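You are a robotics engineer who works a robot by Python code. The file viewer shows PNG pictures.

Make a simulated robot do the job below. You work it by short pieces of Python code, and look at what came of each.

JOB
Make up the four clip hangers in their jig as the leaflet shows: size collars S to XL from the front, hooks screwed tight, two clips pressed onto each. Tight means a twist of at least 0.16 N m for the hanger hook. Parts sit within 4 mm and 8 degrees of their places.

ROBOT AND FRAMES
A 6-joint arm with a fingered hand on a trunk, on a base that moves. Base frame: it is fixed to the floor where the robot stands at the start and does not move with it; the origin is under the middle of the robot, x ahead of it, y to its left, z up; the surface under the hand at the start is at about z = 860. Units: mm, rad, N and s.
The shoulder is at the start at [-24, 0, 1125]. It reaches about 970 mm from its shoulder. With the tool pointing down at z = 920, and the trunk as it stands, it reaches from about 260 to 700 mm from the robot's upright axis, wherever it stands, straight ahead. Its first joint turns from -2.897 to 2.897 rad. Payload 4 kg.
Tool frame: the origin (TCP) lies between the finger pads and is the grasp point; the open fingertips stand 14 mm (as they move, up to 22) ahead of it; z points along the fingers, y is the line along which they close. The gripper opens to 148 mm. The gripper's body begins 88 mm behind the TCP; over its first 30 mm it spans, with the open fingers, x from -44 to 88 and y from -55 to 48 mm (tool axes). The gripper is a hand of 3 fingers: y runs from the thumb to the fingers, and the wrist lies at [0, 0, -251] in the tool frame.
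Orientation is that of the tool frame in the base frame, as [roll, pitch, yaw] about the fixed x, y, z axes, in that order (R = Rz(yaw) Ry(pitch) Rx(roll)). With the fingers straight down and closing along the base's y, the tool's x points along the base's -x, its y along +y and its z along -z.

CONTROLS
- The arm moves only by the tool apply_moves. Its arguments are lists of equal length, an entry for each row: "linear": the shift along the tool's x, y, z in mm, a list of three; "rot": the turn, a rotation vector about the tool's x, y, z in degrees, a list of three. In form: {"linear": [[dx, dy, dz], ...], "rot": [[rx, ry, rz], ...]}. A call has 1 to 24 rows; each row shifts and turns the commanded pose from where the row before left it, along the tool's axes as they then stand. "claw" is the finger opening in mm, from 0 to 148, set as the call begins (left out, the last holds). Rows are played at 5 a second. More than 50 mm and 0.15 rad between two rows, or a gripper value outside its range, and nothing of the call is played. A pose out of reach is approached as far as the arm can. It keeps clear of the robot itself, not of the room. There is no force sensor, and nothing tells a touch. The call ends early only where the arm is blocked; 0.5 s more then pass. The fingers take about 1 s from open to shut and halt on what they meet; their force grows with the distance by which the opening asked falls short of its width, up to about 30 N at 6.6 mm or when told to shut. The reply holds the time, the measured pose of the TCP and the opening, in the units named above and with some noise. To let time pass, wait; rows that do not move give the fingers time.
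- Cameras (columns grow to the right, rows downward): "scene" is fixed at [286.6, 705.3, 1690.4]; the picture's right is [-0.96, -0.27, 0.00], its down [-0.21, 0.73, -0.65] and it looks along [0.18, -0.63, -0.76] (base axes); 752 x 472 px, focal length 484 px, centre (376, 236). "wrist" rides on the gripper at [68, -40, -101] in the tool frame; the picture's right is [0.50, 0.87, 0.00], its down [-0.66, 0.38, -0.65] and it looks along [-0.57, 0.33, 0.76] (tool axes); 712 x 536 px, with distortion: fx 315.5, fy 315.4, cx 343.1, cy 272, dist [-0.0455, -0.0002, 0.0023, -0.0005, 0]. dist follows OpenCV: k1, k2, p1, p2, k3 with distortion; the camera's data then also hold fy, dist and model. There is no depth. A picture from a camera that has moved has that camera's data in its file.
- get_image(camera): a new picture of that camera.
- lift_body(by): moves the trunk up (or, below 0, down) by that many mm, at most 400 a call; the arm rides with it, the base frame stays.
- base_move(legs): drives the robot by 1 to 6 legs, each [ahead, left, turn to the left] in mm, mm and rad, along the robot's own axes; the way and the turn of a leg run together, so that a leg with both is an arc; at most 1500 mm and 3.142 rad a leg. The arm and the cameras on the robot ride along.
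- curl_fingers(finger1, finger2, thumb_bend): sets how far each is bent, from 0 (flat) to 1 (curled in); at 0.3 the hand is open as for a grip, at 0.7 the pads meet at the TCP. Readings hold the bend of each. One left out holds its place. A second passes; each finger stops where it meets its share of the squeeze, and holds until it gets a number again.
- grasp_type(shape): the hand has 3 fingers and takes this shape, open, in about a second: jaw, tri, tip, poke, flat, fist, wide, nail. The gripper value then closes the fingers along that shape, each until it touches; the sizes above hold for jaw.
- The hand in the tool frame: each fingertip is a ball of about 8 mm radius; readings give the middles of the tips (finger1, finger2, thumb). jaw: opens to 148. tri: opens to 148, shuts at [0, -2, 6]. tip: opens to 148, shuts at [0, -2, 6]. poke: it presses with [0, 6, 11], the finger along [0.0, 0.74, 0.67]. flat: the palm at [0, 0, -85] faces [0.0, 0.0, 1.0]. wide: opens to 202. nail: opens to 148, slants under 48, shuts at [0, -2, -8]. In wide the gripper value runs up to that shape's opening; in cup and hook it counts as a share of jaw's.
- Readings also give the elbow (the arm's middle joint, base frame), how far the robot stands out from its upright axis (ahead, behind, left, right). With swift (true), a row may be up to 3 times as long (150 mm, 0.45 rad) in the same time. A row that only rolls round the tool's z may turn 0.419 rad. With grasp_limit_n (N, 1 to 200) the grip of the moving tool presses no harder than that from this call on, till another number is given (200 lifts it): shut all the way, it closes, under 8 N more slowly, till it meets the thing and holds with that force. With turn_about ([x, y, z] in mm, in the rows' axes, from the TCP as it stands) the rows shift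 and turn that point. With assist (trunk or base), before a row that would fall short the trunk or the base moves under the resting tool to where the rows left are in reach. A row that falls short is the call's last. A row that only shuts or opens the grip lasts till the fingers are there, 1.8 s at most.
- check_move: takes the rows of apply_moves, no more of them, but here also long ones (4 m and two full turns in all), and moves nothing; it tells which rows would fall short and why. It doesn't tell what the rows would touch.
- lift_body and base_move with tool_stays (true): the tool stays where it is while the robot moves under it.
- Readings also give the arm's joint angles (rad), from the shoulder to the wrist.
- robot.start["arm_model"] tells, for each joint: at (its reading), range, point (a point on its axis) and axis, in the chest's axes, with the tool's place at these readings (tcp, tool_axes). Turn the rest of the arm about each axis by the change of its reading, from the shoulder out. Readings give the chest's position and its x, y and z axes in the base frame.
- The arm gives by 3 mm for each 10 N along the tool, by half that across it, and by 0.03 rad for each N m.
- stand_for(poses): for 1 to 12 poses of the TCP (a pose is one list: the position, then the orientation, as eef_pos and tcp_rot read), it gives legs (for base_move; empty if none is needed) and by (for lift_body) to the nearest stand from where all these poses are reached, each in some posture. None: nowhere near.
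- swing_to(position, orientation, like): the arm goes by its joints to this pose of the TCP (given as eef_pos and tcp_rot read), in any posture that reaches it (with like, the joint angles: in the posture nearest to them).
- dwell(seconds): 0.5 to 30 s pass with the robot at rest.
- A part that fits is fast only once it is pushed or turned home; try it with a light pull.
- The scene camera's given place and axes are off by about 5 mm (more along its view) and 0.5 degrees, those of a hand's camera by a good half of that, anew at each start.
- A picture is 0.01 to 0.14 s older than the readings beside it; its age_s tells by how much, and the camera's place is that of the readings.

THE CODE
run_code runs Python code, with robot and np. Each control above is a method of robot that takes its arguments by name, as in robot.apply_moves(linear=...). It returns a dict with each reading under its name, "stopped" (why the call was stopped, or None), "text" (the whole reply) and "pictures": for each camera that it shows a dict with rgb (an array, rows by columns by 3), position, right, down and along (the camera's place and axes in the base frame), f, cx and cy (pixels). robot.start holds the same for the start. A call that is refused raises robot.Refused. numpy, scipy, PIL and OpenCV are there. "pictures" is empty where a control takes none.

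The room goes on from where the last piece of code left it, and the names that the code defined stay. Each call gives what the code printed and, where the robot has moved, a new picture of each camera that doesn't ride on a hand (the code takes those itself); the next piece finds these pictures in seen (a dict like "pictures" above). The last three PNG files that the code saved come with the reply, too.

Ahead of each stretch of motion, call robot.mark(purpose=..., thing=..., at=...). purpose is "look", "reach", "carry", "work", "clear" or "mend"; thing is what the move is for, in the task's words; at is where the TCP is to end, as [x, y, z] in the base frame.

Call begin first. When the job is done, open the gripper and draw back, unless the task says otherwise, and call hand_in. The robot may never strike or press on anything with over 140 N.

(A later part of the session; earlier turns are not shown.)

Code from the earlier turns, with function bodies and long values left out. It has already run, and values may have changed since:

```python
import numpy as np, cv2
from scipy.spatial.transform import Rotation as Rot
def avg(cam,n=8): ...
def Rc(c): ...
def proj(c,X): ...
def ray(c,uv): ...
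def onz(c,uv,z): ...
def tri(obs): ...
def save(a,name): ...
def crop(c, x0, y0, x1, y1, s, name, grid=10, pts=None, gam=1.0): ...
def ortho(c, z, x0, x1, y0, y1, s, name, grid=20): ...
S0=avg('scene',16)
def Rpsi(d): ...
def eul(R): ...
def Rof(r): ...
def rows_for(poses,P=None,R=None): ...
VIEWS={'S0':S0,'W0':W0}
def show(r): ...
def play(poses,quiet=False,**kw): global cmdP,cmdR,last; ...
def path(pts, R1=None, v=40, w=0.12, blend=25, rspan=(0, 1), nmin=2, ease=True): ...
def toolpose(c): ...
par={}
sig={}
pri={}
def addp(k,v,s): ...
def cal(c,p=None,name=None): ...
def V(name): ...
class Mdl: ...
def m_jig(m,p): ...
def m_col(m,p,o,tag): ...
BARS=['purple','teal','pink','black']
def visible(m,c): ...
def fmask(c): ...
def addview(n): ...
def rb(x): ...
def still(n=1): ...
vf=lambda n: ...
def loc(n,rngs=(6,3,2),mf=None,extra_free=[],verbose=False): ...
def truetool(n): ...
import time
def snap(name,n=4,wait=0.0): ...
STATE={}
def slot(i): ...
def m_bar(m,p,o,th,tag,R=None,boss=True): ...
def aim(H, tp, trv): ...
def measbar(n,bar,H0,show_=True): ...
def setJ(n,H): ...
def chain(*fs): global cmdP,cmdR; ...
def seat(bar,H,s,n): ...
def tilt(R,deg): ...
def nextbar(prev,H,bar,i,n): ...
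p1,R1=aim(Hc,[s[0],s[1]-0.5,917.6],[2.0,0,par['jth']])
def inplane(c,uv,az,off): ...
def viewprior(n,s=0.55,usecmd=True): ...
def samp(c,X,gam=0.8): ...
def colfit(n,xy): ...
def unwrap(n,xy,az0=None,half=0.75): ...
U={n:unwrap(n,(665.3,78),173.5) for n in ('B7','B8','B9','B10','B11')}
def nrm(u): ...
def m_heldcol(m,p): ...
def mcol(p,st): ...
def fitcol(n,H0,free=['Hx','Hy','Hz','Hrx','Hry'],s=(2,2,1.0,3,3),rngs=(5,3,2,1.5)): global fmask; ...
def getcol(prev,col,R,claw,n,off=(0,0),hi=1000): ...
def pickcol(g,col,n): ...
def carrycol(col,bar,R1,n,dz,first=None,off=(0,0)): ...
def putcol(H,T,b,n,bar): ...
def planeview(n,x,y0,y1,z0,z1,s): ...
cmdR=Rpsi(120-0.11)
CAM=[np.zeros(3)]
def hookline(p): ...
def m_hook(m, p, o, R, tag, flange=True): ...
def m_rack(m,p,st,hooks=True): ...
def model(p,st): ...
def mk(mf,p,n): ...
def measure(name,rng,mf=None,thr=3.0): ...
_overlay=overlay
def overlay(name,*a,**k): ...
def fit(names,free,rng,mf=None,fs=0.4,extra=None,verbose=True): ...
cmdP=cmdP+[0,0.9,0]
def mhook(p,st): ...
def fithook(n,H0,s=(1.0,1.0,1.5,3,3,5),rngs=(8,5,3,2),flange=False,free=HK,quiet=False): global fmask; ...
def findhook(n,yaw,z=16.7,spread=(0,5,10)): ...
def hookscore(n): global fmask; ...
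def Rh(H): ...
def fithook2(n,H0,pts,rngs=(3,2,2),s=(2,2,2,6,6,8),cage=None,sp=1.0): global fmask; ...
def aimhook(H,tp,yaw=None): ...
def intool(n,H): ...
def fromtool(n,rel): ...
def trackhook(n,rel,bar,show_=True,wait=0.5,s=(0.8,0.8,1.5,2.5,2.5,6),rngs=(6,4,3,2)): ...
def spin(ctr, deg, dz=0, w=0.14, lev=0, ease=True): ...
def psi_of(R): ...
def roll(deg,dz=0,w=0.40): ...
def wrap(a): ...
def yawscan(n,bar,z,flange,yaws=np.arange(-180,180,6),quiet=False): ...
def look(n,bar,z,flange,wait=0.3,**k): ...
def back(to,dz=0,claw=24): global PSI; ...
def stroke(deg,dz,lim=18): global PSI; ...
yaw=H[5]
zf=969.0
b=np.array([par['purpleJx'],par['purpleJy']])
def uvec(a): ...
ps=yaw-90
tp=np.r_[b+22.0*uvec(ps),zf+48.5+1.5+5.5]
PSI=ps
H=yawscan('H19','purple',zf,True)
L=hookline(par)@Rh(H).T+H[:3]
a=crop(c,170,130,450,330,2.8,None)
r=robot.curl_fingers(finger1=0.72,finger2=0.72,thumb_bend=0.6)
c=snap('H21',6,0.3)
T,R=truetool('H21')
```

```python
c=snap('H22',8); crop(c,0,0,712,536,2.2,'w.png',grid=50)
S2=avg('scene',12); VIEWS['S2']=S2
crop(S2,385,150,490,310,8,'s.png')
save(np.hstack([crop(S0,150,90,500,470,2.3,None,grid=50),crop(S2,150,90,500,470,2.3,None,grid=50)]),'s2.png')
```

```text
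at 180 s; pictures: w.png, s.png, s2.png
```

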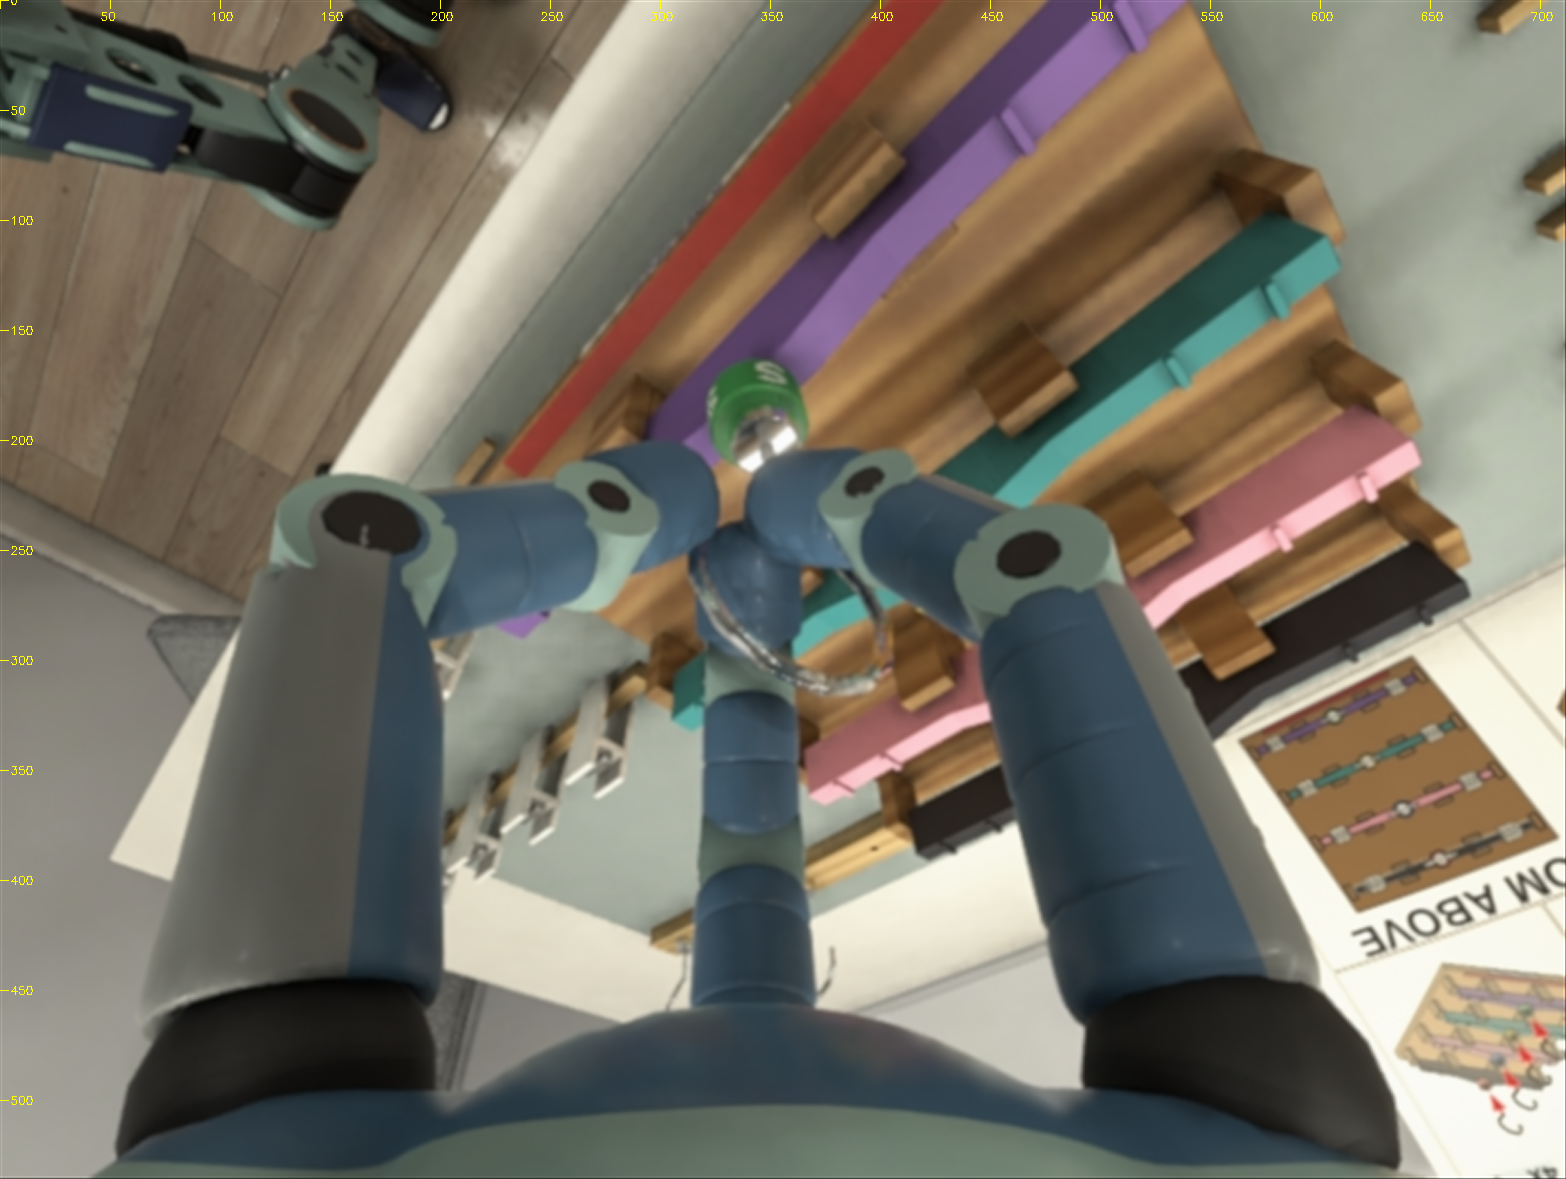

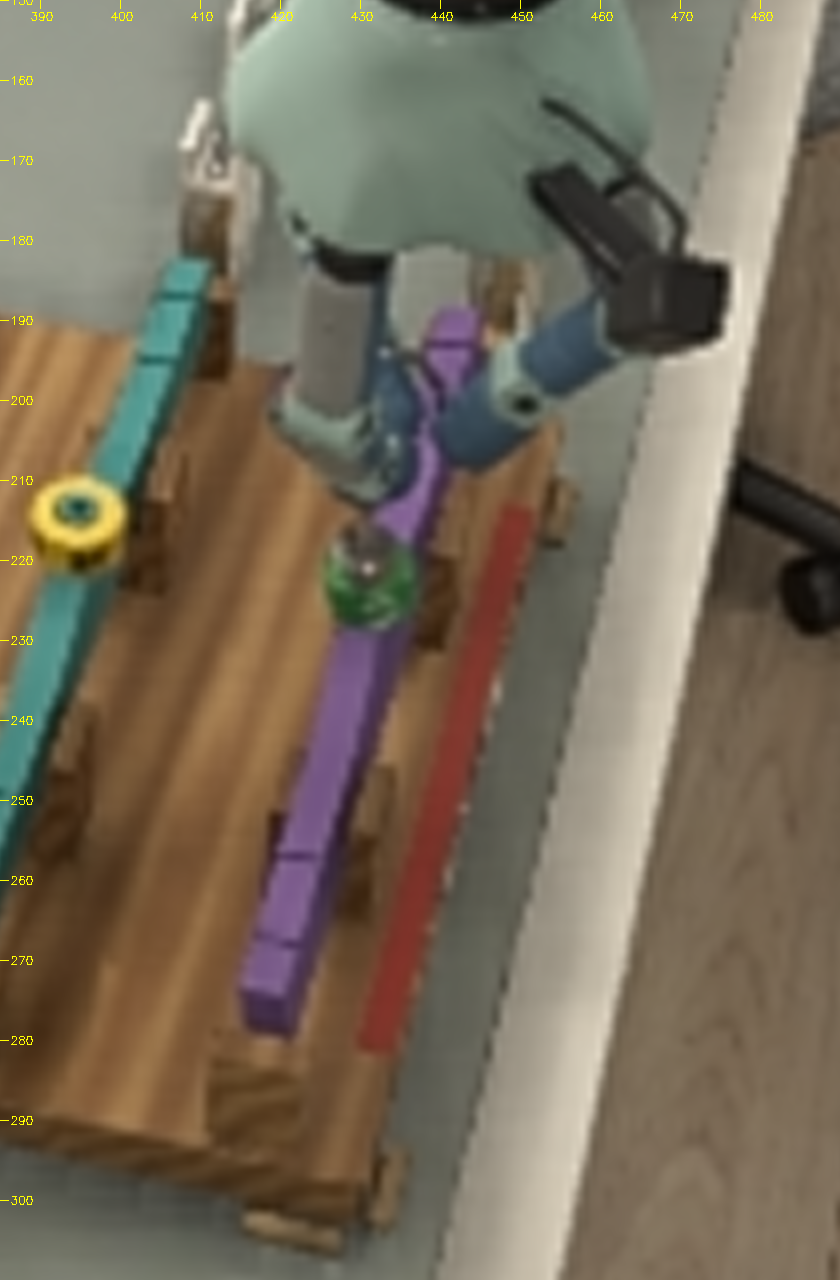

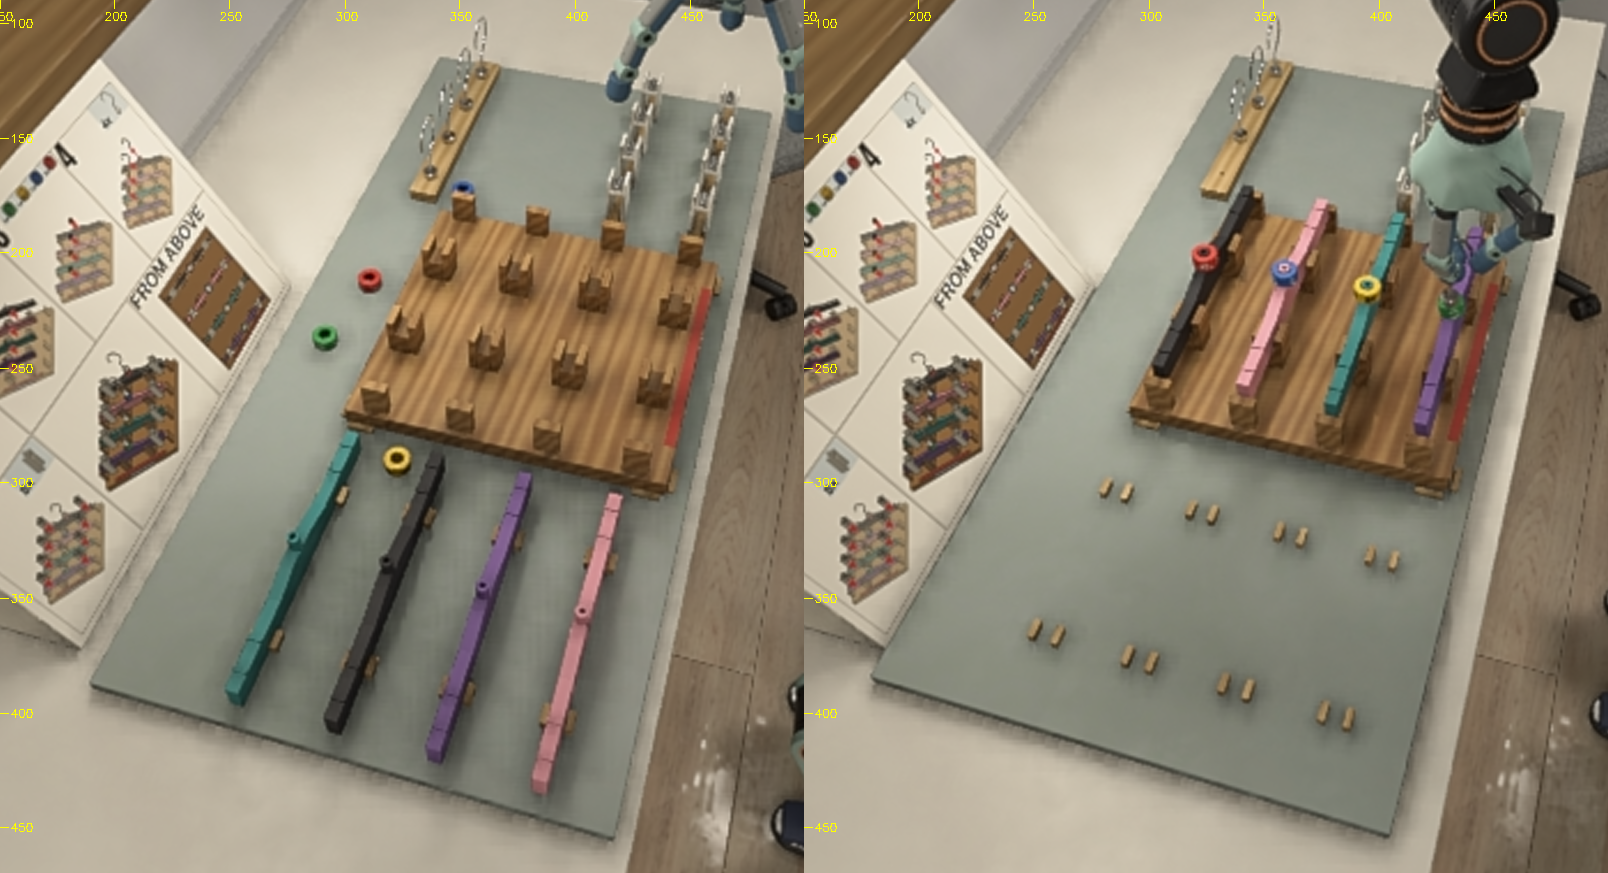

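```python
import inspect
c=snap('m0',6); save(c['rgb'],'w.png')
s=avg('scene',8); crop(s,150,230,420,420,4,'s.png',grid=20)
print(robot.start.keys())
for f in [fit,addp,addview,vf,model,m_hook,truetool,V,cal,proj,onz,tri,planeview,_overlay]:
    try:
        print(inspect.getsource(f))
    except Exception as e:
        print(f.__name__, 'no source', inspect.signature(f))
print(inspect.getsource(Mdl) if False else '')
print({k:round(v,2) for k,v in par.items() if '_t' not in k and '_r' not in k})
print(STATE)
```

```text
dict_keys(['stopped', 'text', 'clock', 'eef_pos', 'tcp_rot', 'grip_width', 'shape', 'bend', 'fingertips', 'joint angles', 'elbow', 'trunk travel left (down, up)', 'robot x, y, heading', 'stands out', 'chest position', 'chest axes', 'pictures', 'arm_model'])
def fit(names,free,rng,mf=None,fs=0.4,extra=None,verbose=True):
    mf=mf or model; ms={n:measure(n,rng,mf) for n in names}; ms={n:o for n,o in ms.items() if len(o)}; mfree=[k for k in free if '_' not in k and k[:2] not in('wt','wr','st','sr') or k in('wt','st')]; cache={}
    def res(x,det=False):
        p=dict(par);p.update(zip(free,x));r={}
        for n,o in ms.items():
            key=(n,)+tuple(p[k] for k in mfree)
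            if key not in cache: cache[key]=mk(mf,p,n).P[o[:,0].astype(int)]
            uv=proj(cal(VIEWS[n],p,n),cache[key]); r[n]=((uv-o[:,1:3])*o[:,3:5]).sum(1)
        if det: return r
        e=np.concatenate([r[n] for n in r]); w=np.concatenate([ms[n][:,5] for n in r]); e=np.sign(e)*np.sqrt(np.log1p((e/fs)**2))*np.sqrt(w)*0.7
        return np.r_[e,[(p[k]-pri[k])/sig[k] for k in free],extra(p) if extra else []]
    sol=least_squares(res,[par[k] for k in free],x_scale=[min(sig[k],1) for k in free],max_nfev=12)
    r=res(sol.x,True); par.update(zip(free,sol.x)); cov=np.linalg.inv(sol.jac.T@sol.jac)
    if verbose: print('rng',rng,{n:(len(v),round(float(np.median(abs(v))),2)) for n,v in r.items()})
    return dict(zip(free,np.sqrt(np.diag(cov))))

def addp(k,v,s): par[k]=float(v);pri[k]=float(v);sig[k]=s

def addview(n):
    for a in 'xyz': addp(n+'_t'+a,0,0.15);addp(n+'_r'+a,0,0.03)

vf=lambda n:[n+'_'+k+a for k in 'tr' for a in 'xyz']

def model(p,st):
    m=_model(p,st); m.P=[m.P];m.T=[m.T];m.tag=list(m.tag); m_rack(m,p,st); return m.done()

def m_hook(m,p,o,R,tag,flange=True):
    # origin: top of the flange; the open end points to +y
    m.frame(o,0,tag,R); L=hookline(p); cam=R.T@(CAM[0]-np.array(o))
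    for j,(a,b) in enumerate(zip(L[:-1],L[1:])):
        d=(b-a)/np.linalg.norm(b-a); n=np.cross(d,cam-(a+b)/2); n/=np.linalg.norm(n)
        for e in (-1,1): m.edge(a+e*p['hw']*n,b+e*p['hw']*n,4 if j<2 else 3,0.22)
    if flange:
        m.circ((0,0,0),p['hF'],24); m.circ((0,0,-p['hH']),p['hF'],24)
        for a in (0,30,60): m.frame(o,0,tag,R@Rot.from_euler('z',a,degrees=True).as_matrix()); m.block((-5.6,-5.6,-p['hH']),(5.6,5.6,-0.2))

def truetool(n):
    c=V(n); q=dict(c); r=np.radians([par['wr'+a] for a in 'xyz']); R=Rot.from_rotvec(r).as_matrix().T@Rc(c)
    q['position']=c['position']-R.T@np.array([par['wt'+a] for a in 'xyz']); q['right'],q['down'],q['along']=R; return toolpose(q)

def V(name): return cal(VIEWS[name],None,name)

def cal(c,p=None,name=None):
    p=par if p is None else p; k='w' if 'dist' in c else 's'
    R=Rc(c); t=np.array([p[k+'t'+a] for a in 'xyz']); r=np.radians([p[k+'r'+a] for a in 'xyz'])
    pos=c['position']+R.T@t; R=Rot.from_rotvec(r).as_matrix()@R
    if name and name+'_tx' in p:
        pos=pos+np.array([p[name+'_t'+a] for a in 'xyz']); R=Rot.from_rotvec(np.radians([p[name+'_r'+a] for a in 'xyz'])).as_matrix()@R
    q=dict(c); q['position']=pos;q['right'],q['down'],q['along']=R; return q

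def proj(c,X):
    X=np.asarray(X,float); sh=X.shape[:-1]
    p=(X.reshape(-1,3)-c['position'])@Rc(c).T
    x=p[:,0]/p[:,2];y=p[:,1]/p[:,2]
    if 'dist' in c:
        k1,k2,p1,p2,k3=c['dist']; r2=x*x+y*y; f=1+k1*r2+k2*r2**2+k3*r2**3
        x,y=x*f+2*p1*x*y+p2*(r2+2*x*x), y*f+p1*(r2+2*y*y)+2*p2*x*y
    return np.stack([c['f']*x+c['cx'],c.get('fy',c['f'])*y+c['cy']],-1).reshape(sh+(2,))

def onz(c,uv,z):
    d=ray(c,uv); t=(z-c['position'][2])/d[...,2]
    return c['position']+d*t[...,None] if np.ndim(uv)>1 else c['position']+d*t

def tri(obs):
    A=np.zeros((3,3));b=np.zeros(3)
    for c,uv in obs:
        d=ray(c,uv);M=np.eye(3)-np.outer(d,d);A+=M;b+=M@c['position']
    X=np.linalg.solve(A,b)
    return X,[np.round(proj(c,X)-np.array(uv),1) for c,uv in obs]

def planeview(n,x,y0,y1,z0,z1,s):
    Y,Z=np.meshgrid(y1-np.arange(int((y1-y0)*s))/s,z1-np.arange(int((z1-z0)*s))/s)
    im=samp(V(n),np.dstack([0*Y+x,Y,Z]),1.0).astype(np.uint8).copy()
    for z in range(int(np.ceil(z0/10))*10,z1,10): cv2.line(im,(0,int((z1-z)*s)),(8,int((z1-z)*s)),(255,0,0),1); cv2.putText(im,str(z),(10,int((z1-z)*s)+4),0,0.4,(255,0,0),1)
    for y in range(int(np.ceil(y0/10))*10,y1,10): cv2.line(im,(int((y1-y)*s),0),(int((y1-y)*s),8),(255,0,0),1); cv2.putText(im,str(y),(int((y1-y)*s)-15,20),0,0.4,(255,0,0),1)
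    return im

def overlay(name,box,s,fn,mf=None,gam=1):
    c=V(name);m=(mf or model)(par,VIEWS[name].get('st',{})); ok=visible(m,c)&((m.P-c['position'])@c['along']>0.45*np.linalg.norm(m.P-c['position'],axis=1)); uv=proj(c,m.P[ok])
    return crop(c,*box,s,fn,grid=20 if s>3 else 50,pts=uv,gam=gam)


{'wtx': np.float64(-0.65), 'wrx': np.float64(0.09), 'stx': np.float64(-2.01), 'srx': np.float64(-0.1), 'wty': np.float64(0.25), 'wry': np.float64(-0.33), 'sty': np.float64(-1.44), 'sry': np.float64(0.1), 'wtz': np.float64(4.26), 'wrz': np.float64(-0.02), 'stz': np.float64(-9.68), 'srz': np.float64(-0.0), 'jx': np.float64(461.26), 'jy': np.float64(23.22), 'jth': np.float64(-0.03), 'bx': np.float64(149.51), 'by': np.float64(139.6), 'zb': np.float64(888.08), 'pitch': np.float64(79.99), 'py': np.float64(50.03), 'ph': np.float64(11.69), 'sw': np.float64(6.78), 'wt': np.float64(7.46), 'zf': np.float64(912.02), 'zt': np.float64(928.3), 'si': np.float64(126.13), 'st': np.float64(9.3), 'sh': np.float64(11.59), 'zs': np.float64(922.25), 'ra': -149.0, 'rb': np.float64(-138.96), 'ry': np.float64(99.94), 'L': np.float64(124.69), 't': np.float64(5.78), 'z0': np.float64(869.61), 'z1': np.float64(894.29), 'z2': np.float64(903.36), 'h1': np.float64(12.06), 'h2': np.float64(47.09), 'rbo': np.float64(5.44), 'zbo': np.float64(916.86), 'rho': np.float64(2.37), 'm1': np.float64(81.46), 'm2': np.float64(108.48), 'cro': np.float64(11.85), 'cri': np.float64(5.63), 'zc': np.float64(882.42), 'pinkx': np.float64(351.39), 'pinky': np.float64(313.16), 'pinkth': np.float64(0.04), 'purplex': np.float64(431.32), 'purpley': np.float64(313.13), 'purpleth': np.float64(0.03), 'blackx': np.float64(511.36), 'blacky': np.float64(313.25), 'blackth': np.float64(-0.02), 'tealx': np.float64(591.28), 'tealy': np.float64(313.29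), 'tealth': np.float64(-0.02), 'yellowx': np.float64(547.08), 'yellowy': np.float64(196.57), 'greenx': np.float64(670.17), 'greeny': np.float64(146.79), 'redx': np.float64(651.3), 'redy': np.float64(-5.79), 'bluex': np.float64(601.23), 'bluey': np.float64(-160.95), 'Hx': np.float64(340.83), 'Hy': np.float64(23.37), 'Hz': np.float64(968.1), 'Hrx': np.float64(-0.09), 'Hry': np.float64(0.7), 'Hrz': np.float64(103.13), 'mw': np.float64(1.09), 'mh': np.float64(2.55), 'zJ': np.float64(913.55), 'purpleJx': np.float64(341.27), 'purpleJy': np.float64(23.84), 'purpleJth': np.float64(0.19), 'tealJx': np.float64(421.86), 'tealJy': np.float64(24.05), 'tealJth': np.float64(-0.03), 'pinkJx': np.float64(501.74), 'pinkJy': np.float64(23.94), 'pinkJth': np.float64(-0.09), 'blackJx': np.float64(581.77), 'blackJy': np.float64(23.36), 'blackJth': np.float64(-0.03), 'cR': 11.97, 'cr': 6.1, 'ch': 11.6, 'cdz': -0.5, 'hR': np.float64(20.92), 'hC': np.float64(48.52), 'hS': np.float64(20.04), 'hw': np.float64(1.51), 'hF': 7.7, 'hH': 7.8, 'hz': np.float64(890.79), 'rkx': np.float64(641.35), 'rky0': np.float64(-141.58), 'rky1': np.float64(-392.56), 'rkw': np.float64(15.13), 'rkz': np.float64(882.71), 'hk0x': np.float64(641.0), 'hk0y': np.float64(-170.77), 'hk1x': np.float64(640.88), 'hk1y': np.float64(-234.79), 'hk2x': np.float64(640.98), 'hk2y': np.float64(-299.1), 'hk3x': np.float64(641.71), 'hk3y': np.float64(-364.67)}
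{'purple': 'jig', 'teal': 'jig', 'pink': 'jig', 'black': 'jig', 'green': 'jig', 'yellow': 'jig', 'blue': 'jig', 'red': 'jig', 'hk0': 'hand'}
at 180 s; pictures: w.png, s.png
```

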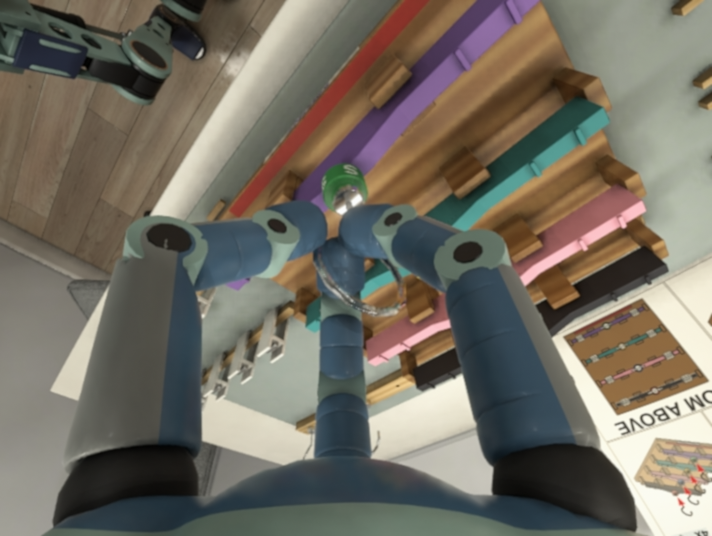

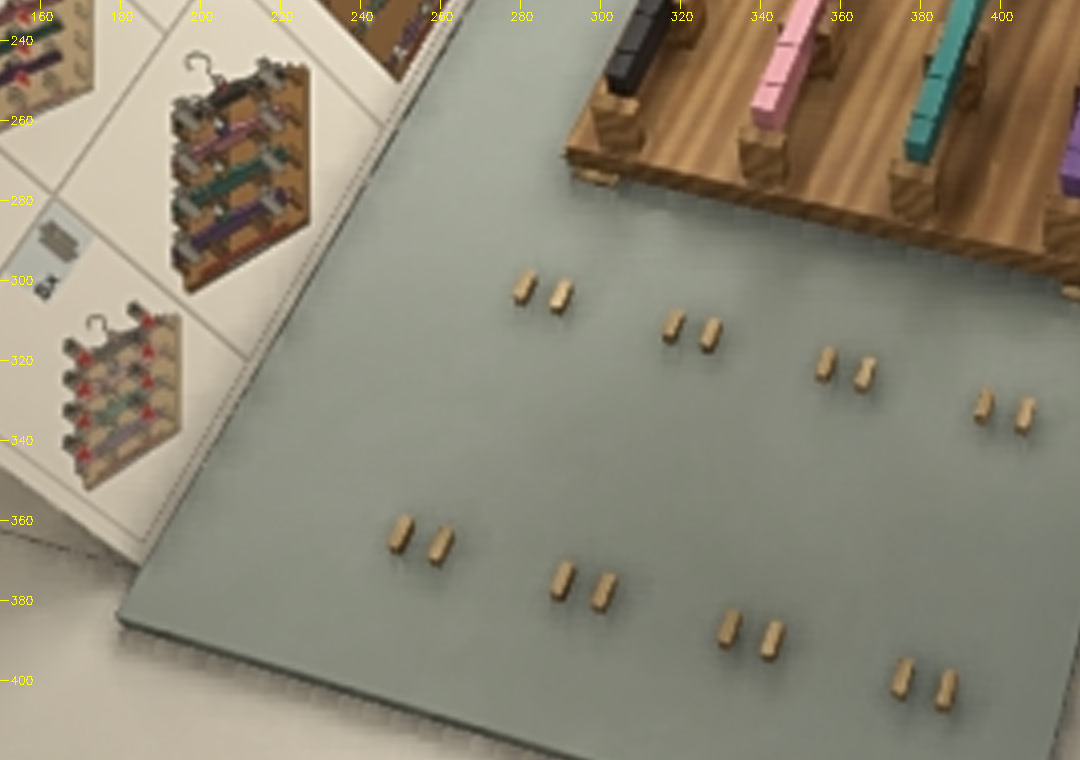

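```python
robot.mark(purpose="mend",thing="hook of the purple hanger",at=[round(float(v),1) for v in cmdP])
last=robot.curl_fingers(finger1=0.53,finger2=0.53,thumb_bend=0.5); show(last)
c=snap('m1',6,0.4); save(c['rgb'],'w.png')
S3=avg('scene',8); crop(S3,150,60,600,420,2.4,'s.png',grid=50)
print(hookline(par).round(1))
```

```text
t 181.4 pos [363.2, 27.1, 1022.9] err [-0.3 -0.4 -1.6] roterr [ 0.23 -0.22  0.05] grip 56.6 bend [0.54, 0.54, 0.5] stop None
   tips [[33.3, 18.8, 6.5], [-33.4, 19.3, 5.4], [0.4, -44.7, 5.7]] q [-0.496, 0.185, 0.0, 1.981, -0.079, 0.855, 0.312]
[[  0.    0.    0. ]
 [  0.    0.   20. ]
 [ -0.  -18.1  38.1]
 [ -0.  -20.9  47.9]
 [  0.  -18.7  57.9]
 [  0.  -12.   65.6]
 [  0.   -2.5  69.3]
 [  0.    7.7  68. ]
 [  0.   16.   62. ]
 [  0.   20.5  52.8]
 [  0.   20.1  42.6]]
at 181 s; pictures: scene, w.png, s.png
```

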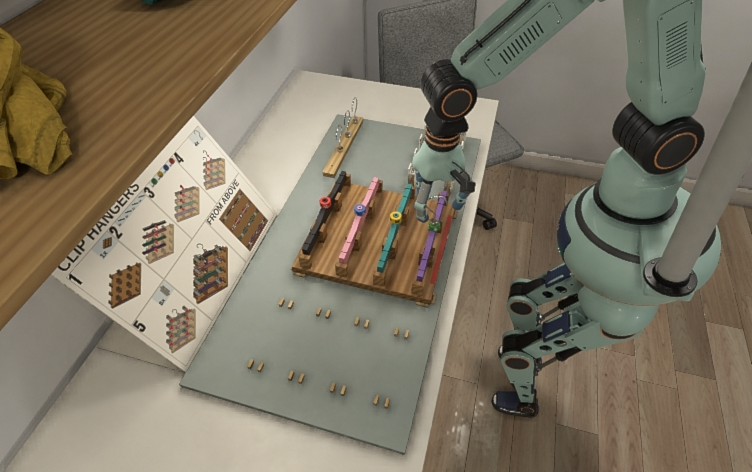

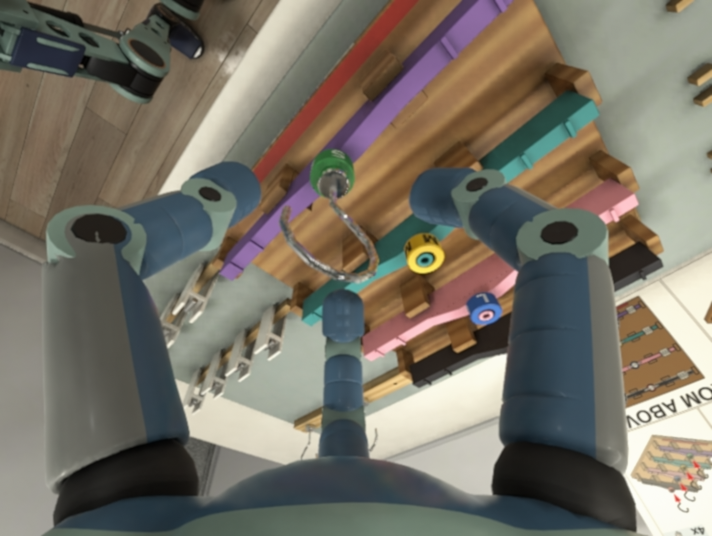

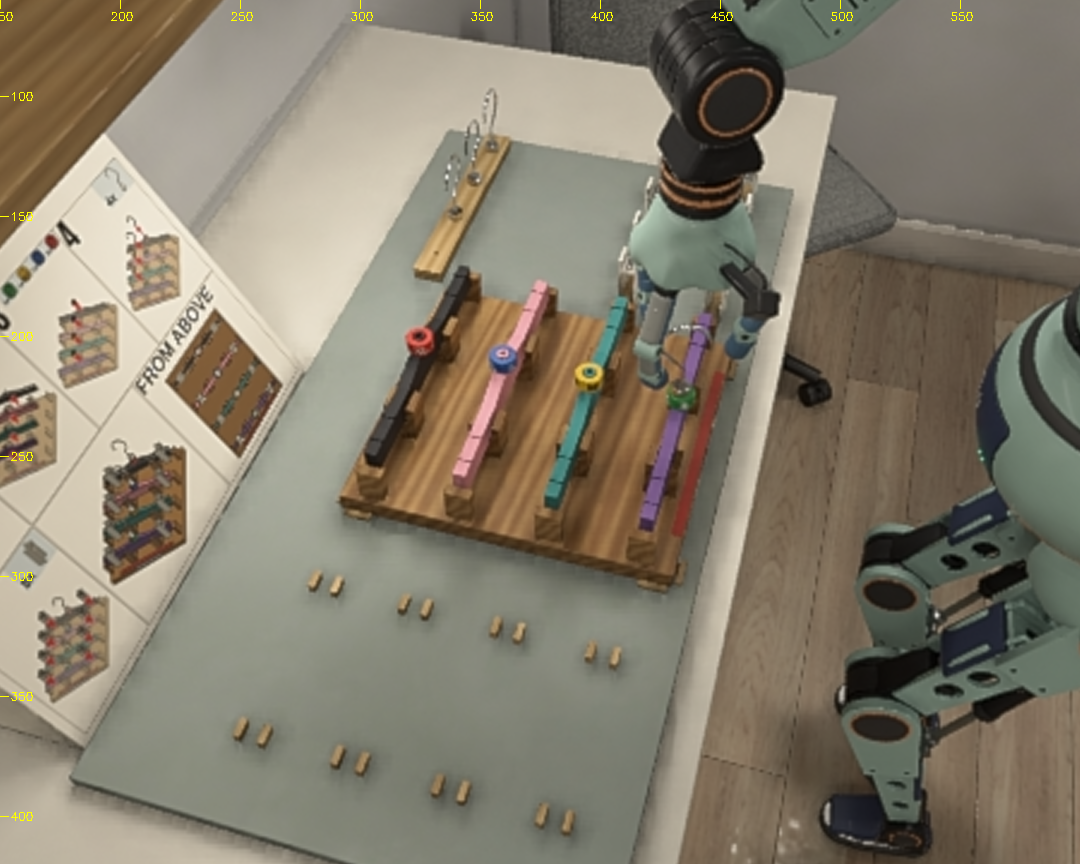

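```python
model_flat=model
C0=np.array([461.3,23.2,0.])
for k in ['matx','maty','matth']: addp(k,0,10 if k!='matth' else 2)
def matT(p=None):
    p=par if p is None else p; R=Rot.from_euler('z',p['matth'],degrees=True).as_matrix(); return R,C0+[p['matx'],p['maty'],0]-R@C0
def M(x,p=None):
    R,t=matT(p); x=np.array(x,float)
    return (x@R.T+t) if x.shape[-1]==3 else x@R[:2,:2].T+t[:2]
def Mi(x,p=None):
    R,t=matT(p); x=np.array(x,float)
    return ((x-t)@R) if x.shape[-1]==3 else (x-t[:2])@R[:2,:2]
def onmat(mf):
    def g(p,st):
        if not st.get('slid'): return mf(p,st)
        R,t=matT(p); cam=CAM[0]; CAM[0]=Mi(cam,p); m=mf(p,st); CAM[0]=cam
        m.P=m.P@R.T+t; m.T=m.T@R.T; m.occ=[(R@np.array(o,float)+t,R@Ro,lo,hi) for o,Ro,lo,hi in m.occ]; return m
    return g
model=onmat(model_flat)
STATE['slid']=True; STATE['hookpurple']='on'
VIEWS['m1']['st']=dict(STATE); S3['st']=dict(STATE); VIEWS['S3']=S3
par['matx']=pri['matx']=20.
for rng in (8,5,3): sd=fit(['m1'],['matx','maty','matth'],rng,fs=1.5)
print([round(par[k],2) for k in ['matx','maty','matth']])
overlay('m1',(150,0,712,480),2,'w.png'); overlay('S3',(280,80,470,310),4.5,'s.png')
```

```text
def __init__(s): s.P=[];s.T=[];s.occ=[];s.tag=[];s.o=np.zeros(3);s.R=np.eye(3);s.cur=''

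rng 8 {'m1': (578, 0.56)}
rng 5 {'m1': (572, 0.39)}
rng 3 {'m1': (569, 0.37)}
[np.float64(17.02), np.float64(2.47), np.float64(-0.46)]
at 181 s; pictures: w.png, s.png
```

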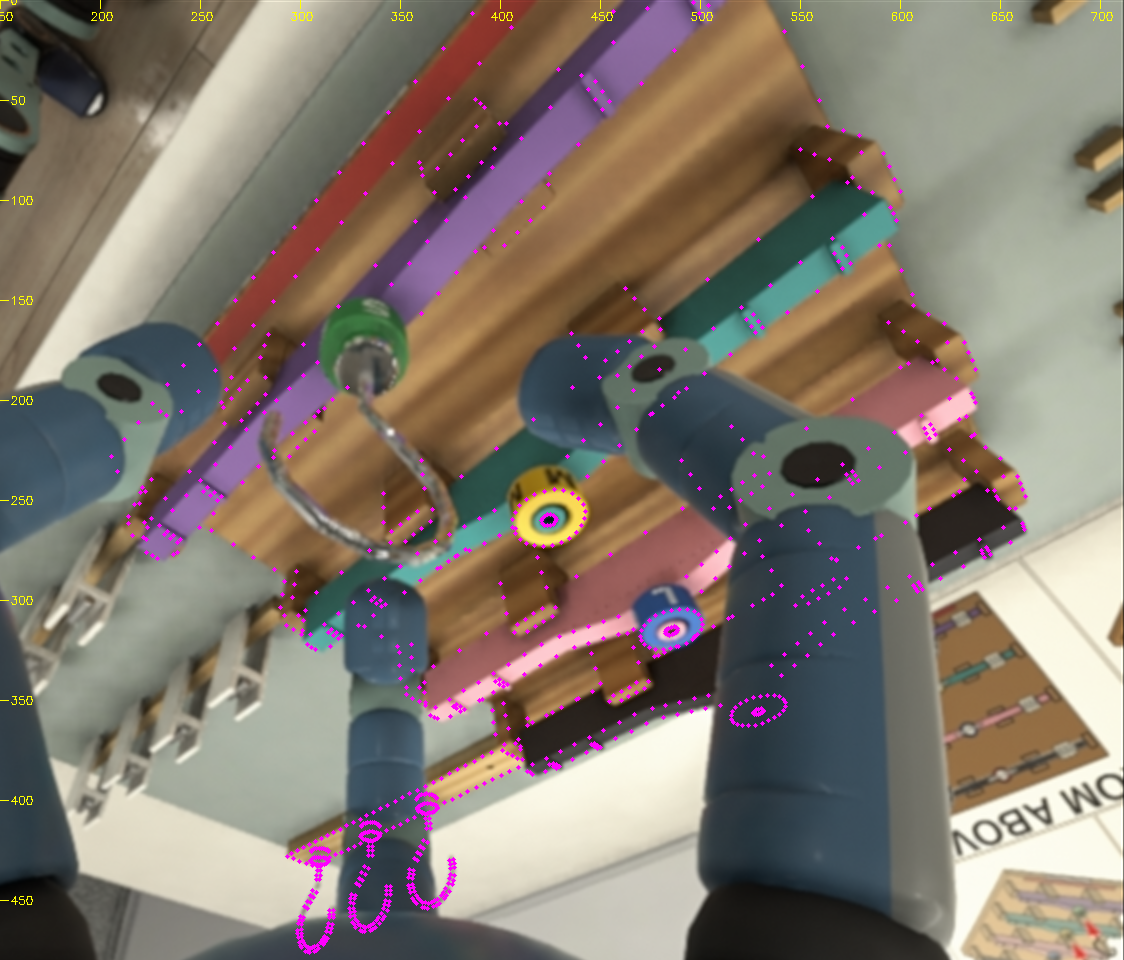

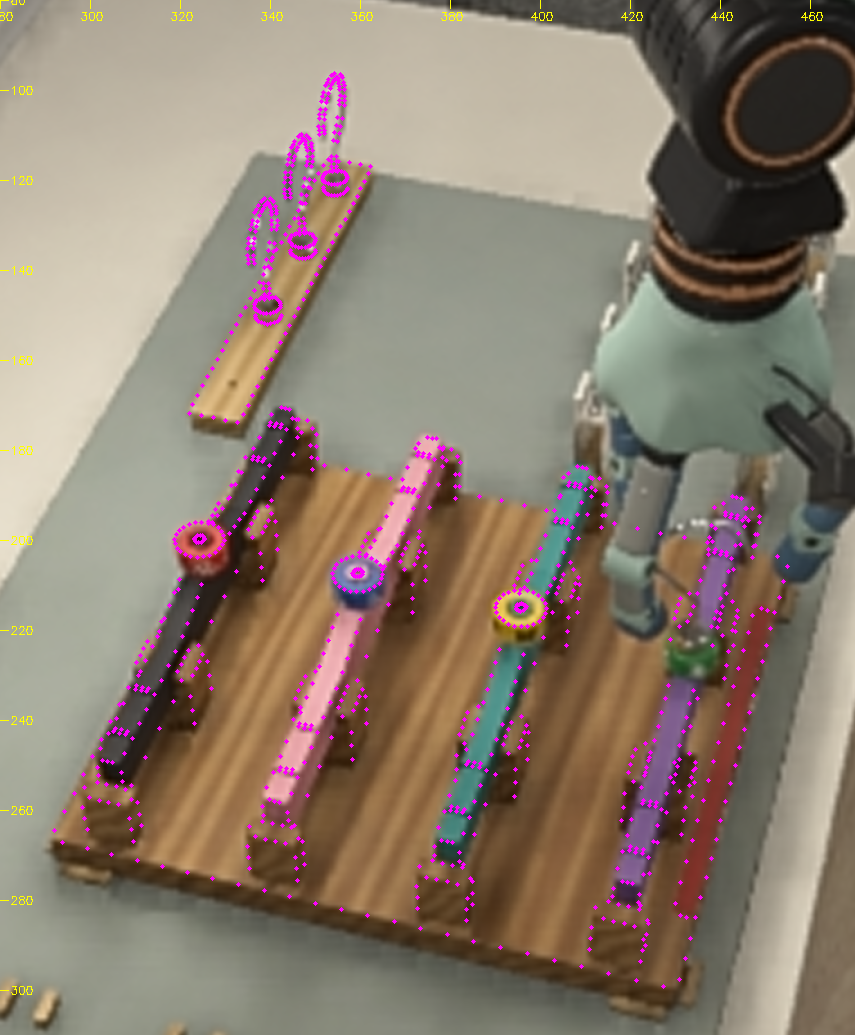

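```python
c=snap('m2',30); addview('m2')
for a in 'xyz': sig['m2_t'+a]=0.3; sig['m2_r'+a]=0.06
MF=['matx','maty','matth']
for k in MF: pri[k]=par[k]
BF=[b+'J'+a for b in BARS for a in 'xy']
old={k:par[k] for k in BF}
for k in BF: pri[k]=par[k]; sig[k]=0.7
for rng in (3,2,2): sd=fit(['m2'],MF+vf('m2')+BF,rng,fs=0.5)
print([round(par[k],2) for k in MF],[round(par[k],2) for k in vf('m2')],{k:round(par[k]-old[k],2) for k in BF})
m_w={k:par[k] for k in MF}
for rng in (2,1.5): sd=fit(['S3'],MF,rng,fs=0.5)
print('scene',[round(par[k],2) for k in MF]); 
par.update(m_w)
T,R=truetool('m2'); print(T-cmdP, np.degrees(Rot.from_matrix(R@cmdR.T).as_rotvec()))
def barxy(b): return M([par[b+'Jx'],par[b+'Jy']])
b=barxy('purple'); print(b)
H=fithook('m2',[b[0],b[1],968.3,0,0,103],flange=True,s=(1,1,1.5,2,2,8),rngs=(6,4,3,2))
save(np.hstack([overlay('m2',(250,130,440,330),4,None,mf=mhook,gam=0.7),crop(c,295,135,375,215,10,None,gam=0.7)]),'w.png')
```

```text
rng 3 {'m2': (571, 0.31)}
rng 2 {'m2': (563, 0.28)}
rng 2 {'m2': (561, 0.28)}
[np.float64(17.25), np.float64(2.49), np.float64(-0.49)] [np.float64(-0.0), np.float64(-0.0), np.float64(0.22), np.float64(0.01), np.float64(0.0), np.float64(0.0)] {'purpleJx': np.float64(-0.43), 'purpleJy': np.float64(-0.17), 'tealJx': np.float64(0.09), 'tealJy': np.float64(-0.17), 'pinkJx': np.float64(0.34), 'pinkJy': np.float64(-0.09), 'blackJx': np.float64(-0.04), 'blackJy': np.float64(0.34)}
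rng 2 {'S3': (1255, 0.26)}
rng 1.5 {'S3': (1232, 0.24)}
scene [np.float64(17.03), np.float64(2.31), np.float64(-0.57)]
[-0.08984317  0.73988164 -2.18397812] [ 0.20909223 -0.21928567 -0.01794972]
[358.09920817  27.18702253]
m2 hook [357.74, 26.81, 967.98, -0.62, 0.05, 102.5] in tool [-0.26 -6.11 54.31] sd [0.23 0.25 0.59 0.25 0.25 0.56] n 98
at 181 s; pictures: w.png
```

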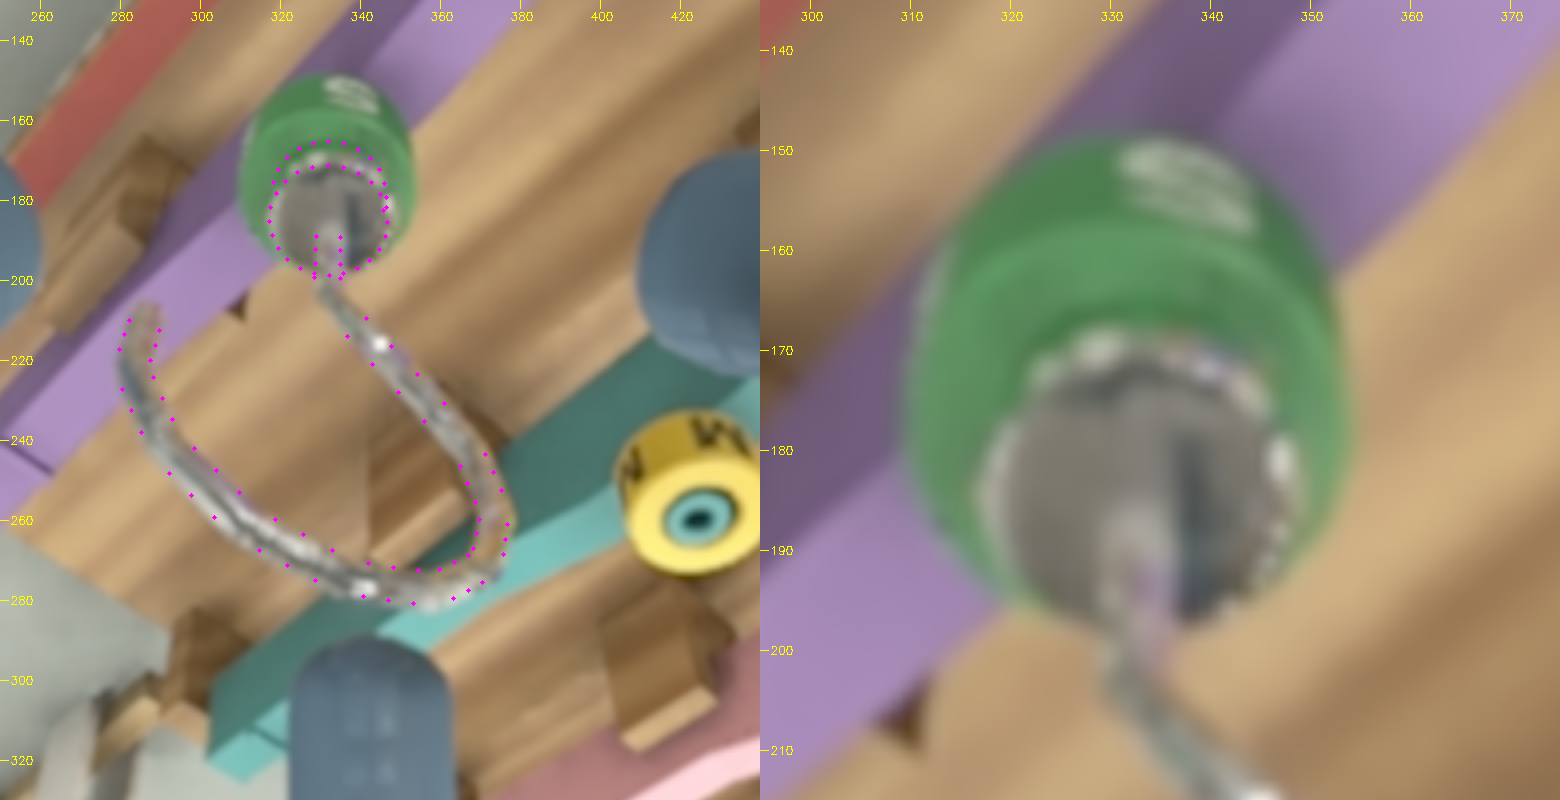

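```python
def readn(n=12):
    rs=[robot.get_image(camera='wrist') for _ in range(n)]
    o={k:np.array([r[k] for r in rs],float) for k in ['eef_pos','fingertips','joint angles','bend']}
    o['rot']=np.array([np.degrees(Rot.from_matrix(Rof(r)@cmdR.T).as_rotvec()) for r in rs]); return o
def rep(o):
    print('pos-cmd',(o['eef_pos'].mean(0)-cmdP).round(2),'rot',o['rot'].mean(0).round(3),'sd',o['rot'].std(0).round(3),'q',o['joint angles'].mean(0).round(4),'sd',o['joint angles'].std(0)[-1].round(4))
    print('   tips',o['fingertips'].mean(0).round(2).tolist(),'sd',o['fingertips'].std(0).mean().round(2))
rep(readn(16))
U=lambda a:np.array([np.cos(np.radians(a)),np.sin(np.radians(a))])
AX=np.array([357.8,26.9]); RT=27.5
def couple(ax,psi,z,r=RT): return np.r_[ax+r/2*U(psi-60),z],Rpsi(psi)
p1,R1=couple(AX,24,1028.5)
robot.mark(purpose="reach",thing="hook of the purple hanger",at=[round(float(v),1) for v in p1])
play(path([p1],R1,v=8,w=0.1)); PSI=24
play(still(1),claw=39,quiet=True)
robot.mark(purpose="work",thing="hook of the purple hanger",at=[round(float(v),1) for v in couple(AX,16,1028.5)[0]])
play(spin(AX,-8,w=0.08)); PSI-=8
time.sleep(0.3); rep(readn(16))
c=snap('m3',8); loc('m3',(4,2)); T,R=truetool('m3'); print((T-cmdP).round(2), np.degrees(Rot.from_matrix(R@cmdR.T).as_rotvec()).round(2))
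H=fithook('m3',H,flange=True,s=(1,1,1.5,2,2,8),rngs=(6,4,3,2))
save(np.hstack([overlay('m3',(220,100,460,360),3,None,mf=mhook,gam=0.7),crop(c,220,100,460,360,3,None,gam=0.7)]),'w.png')
```

```text
Traceback (most recent call last):
  File "code87", line 8, in <module>
    rep(readn(16))
        ~~~~~^^^^
  File "code87", line 3, in readn
    o={k:np.array([r[k] for r in rs],float) for k in ['eef_pos','fingertips','joint angles','bend']}
                   ~^^^
KeyError: 'eef_pos'
at 181 s; pictures: none, as the robot has not moved
```

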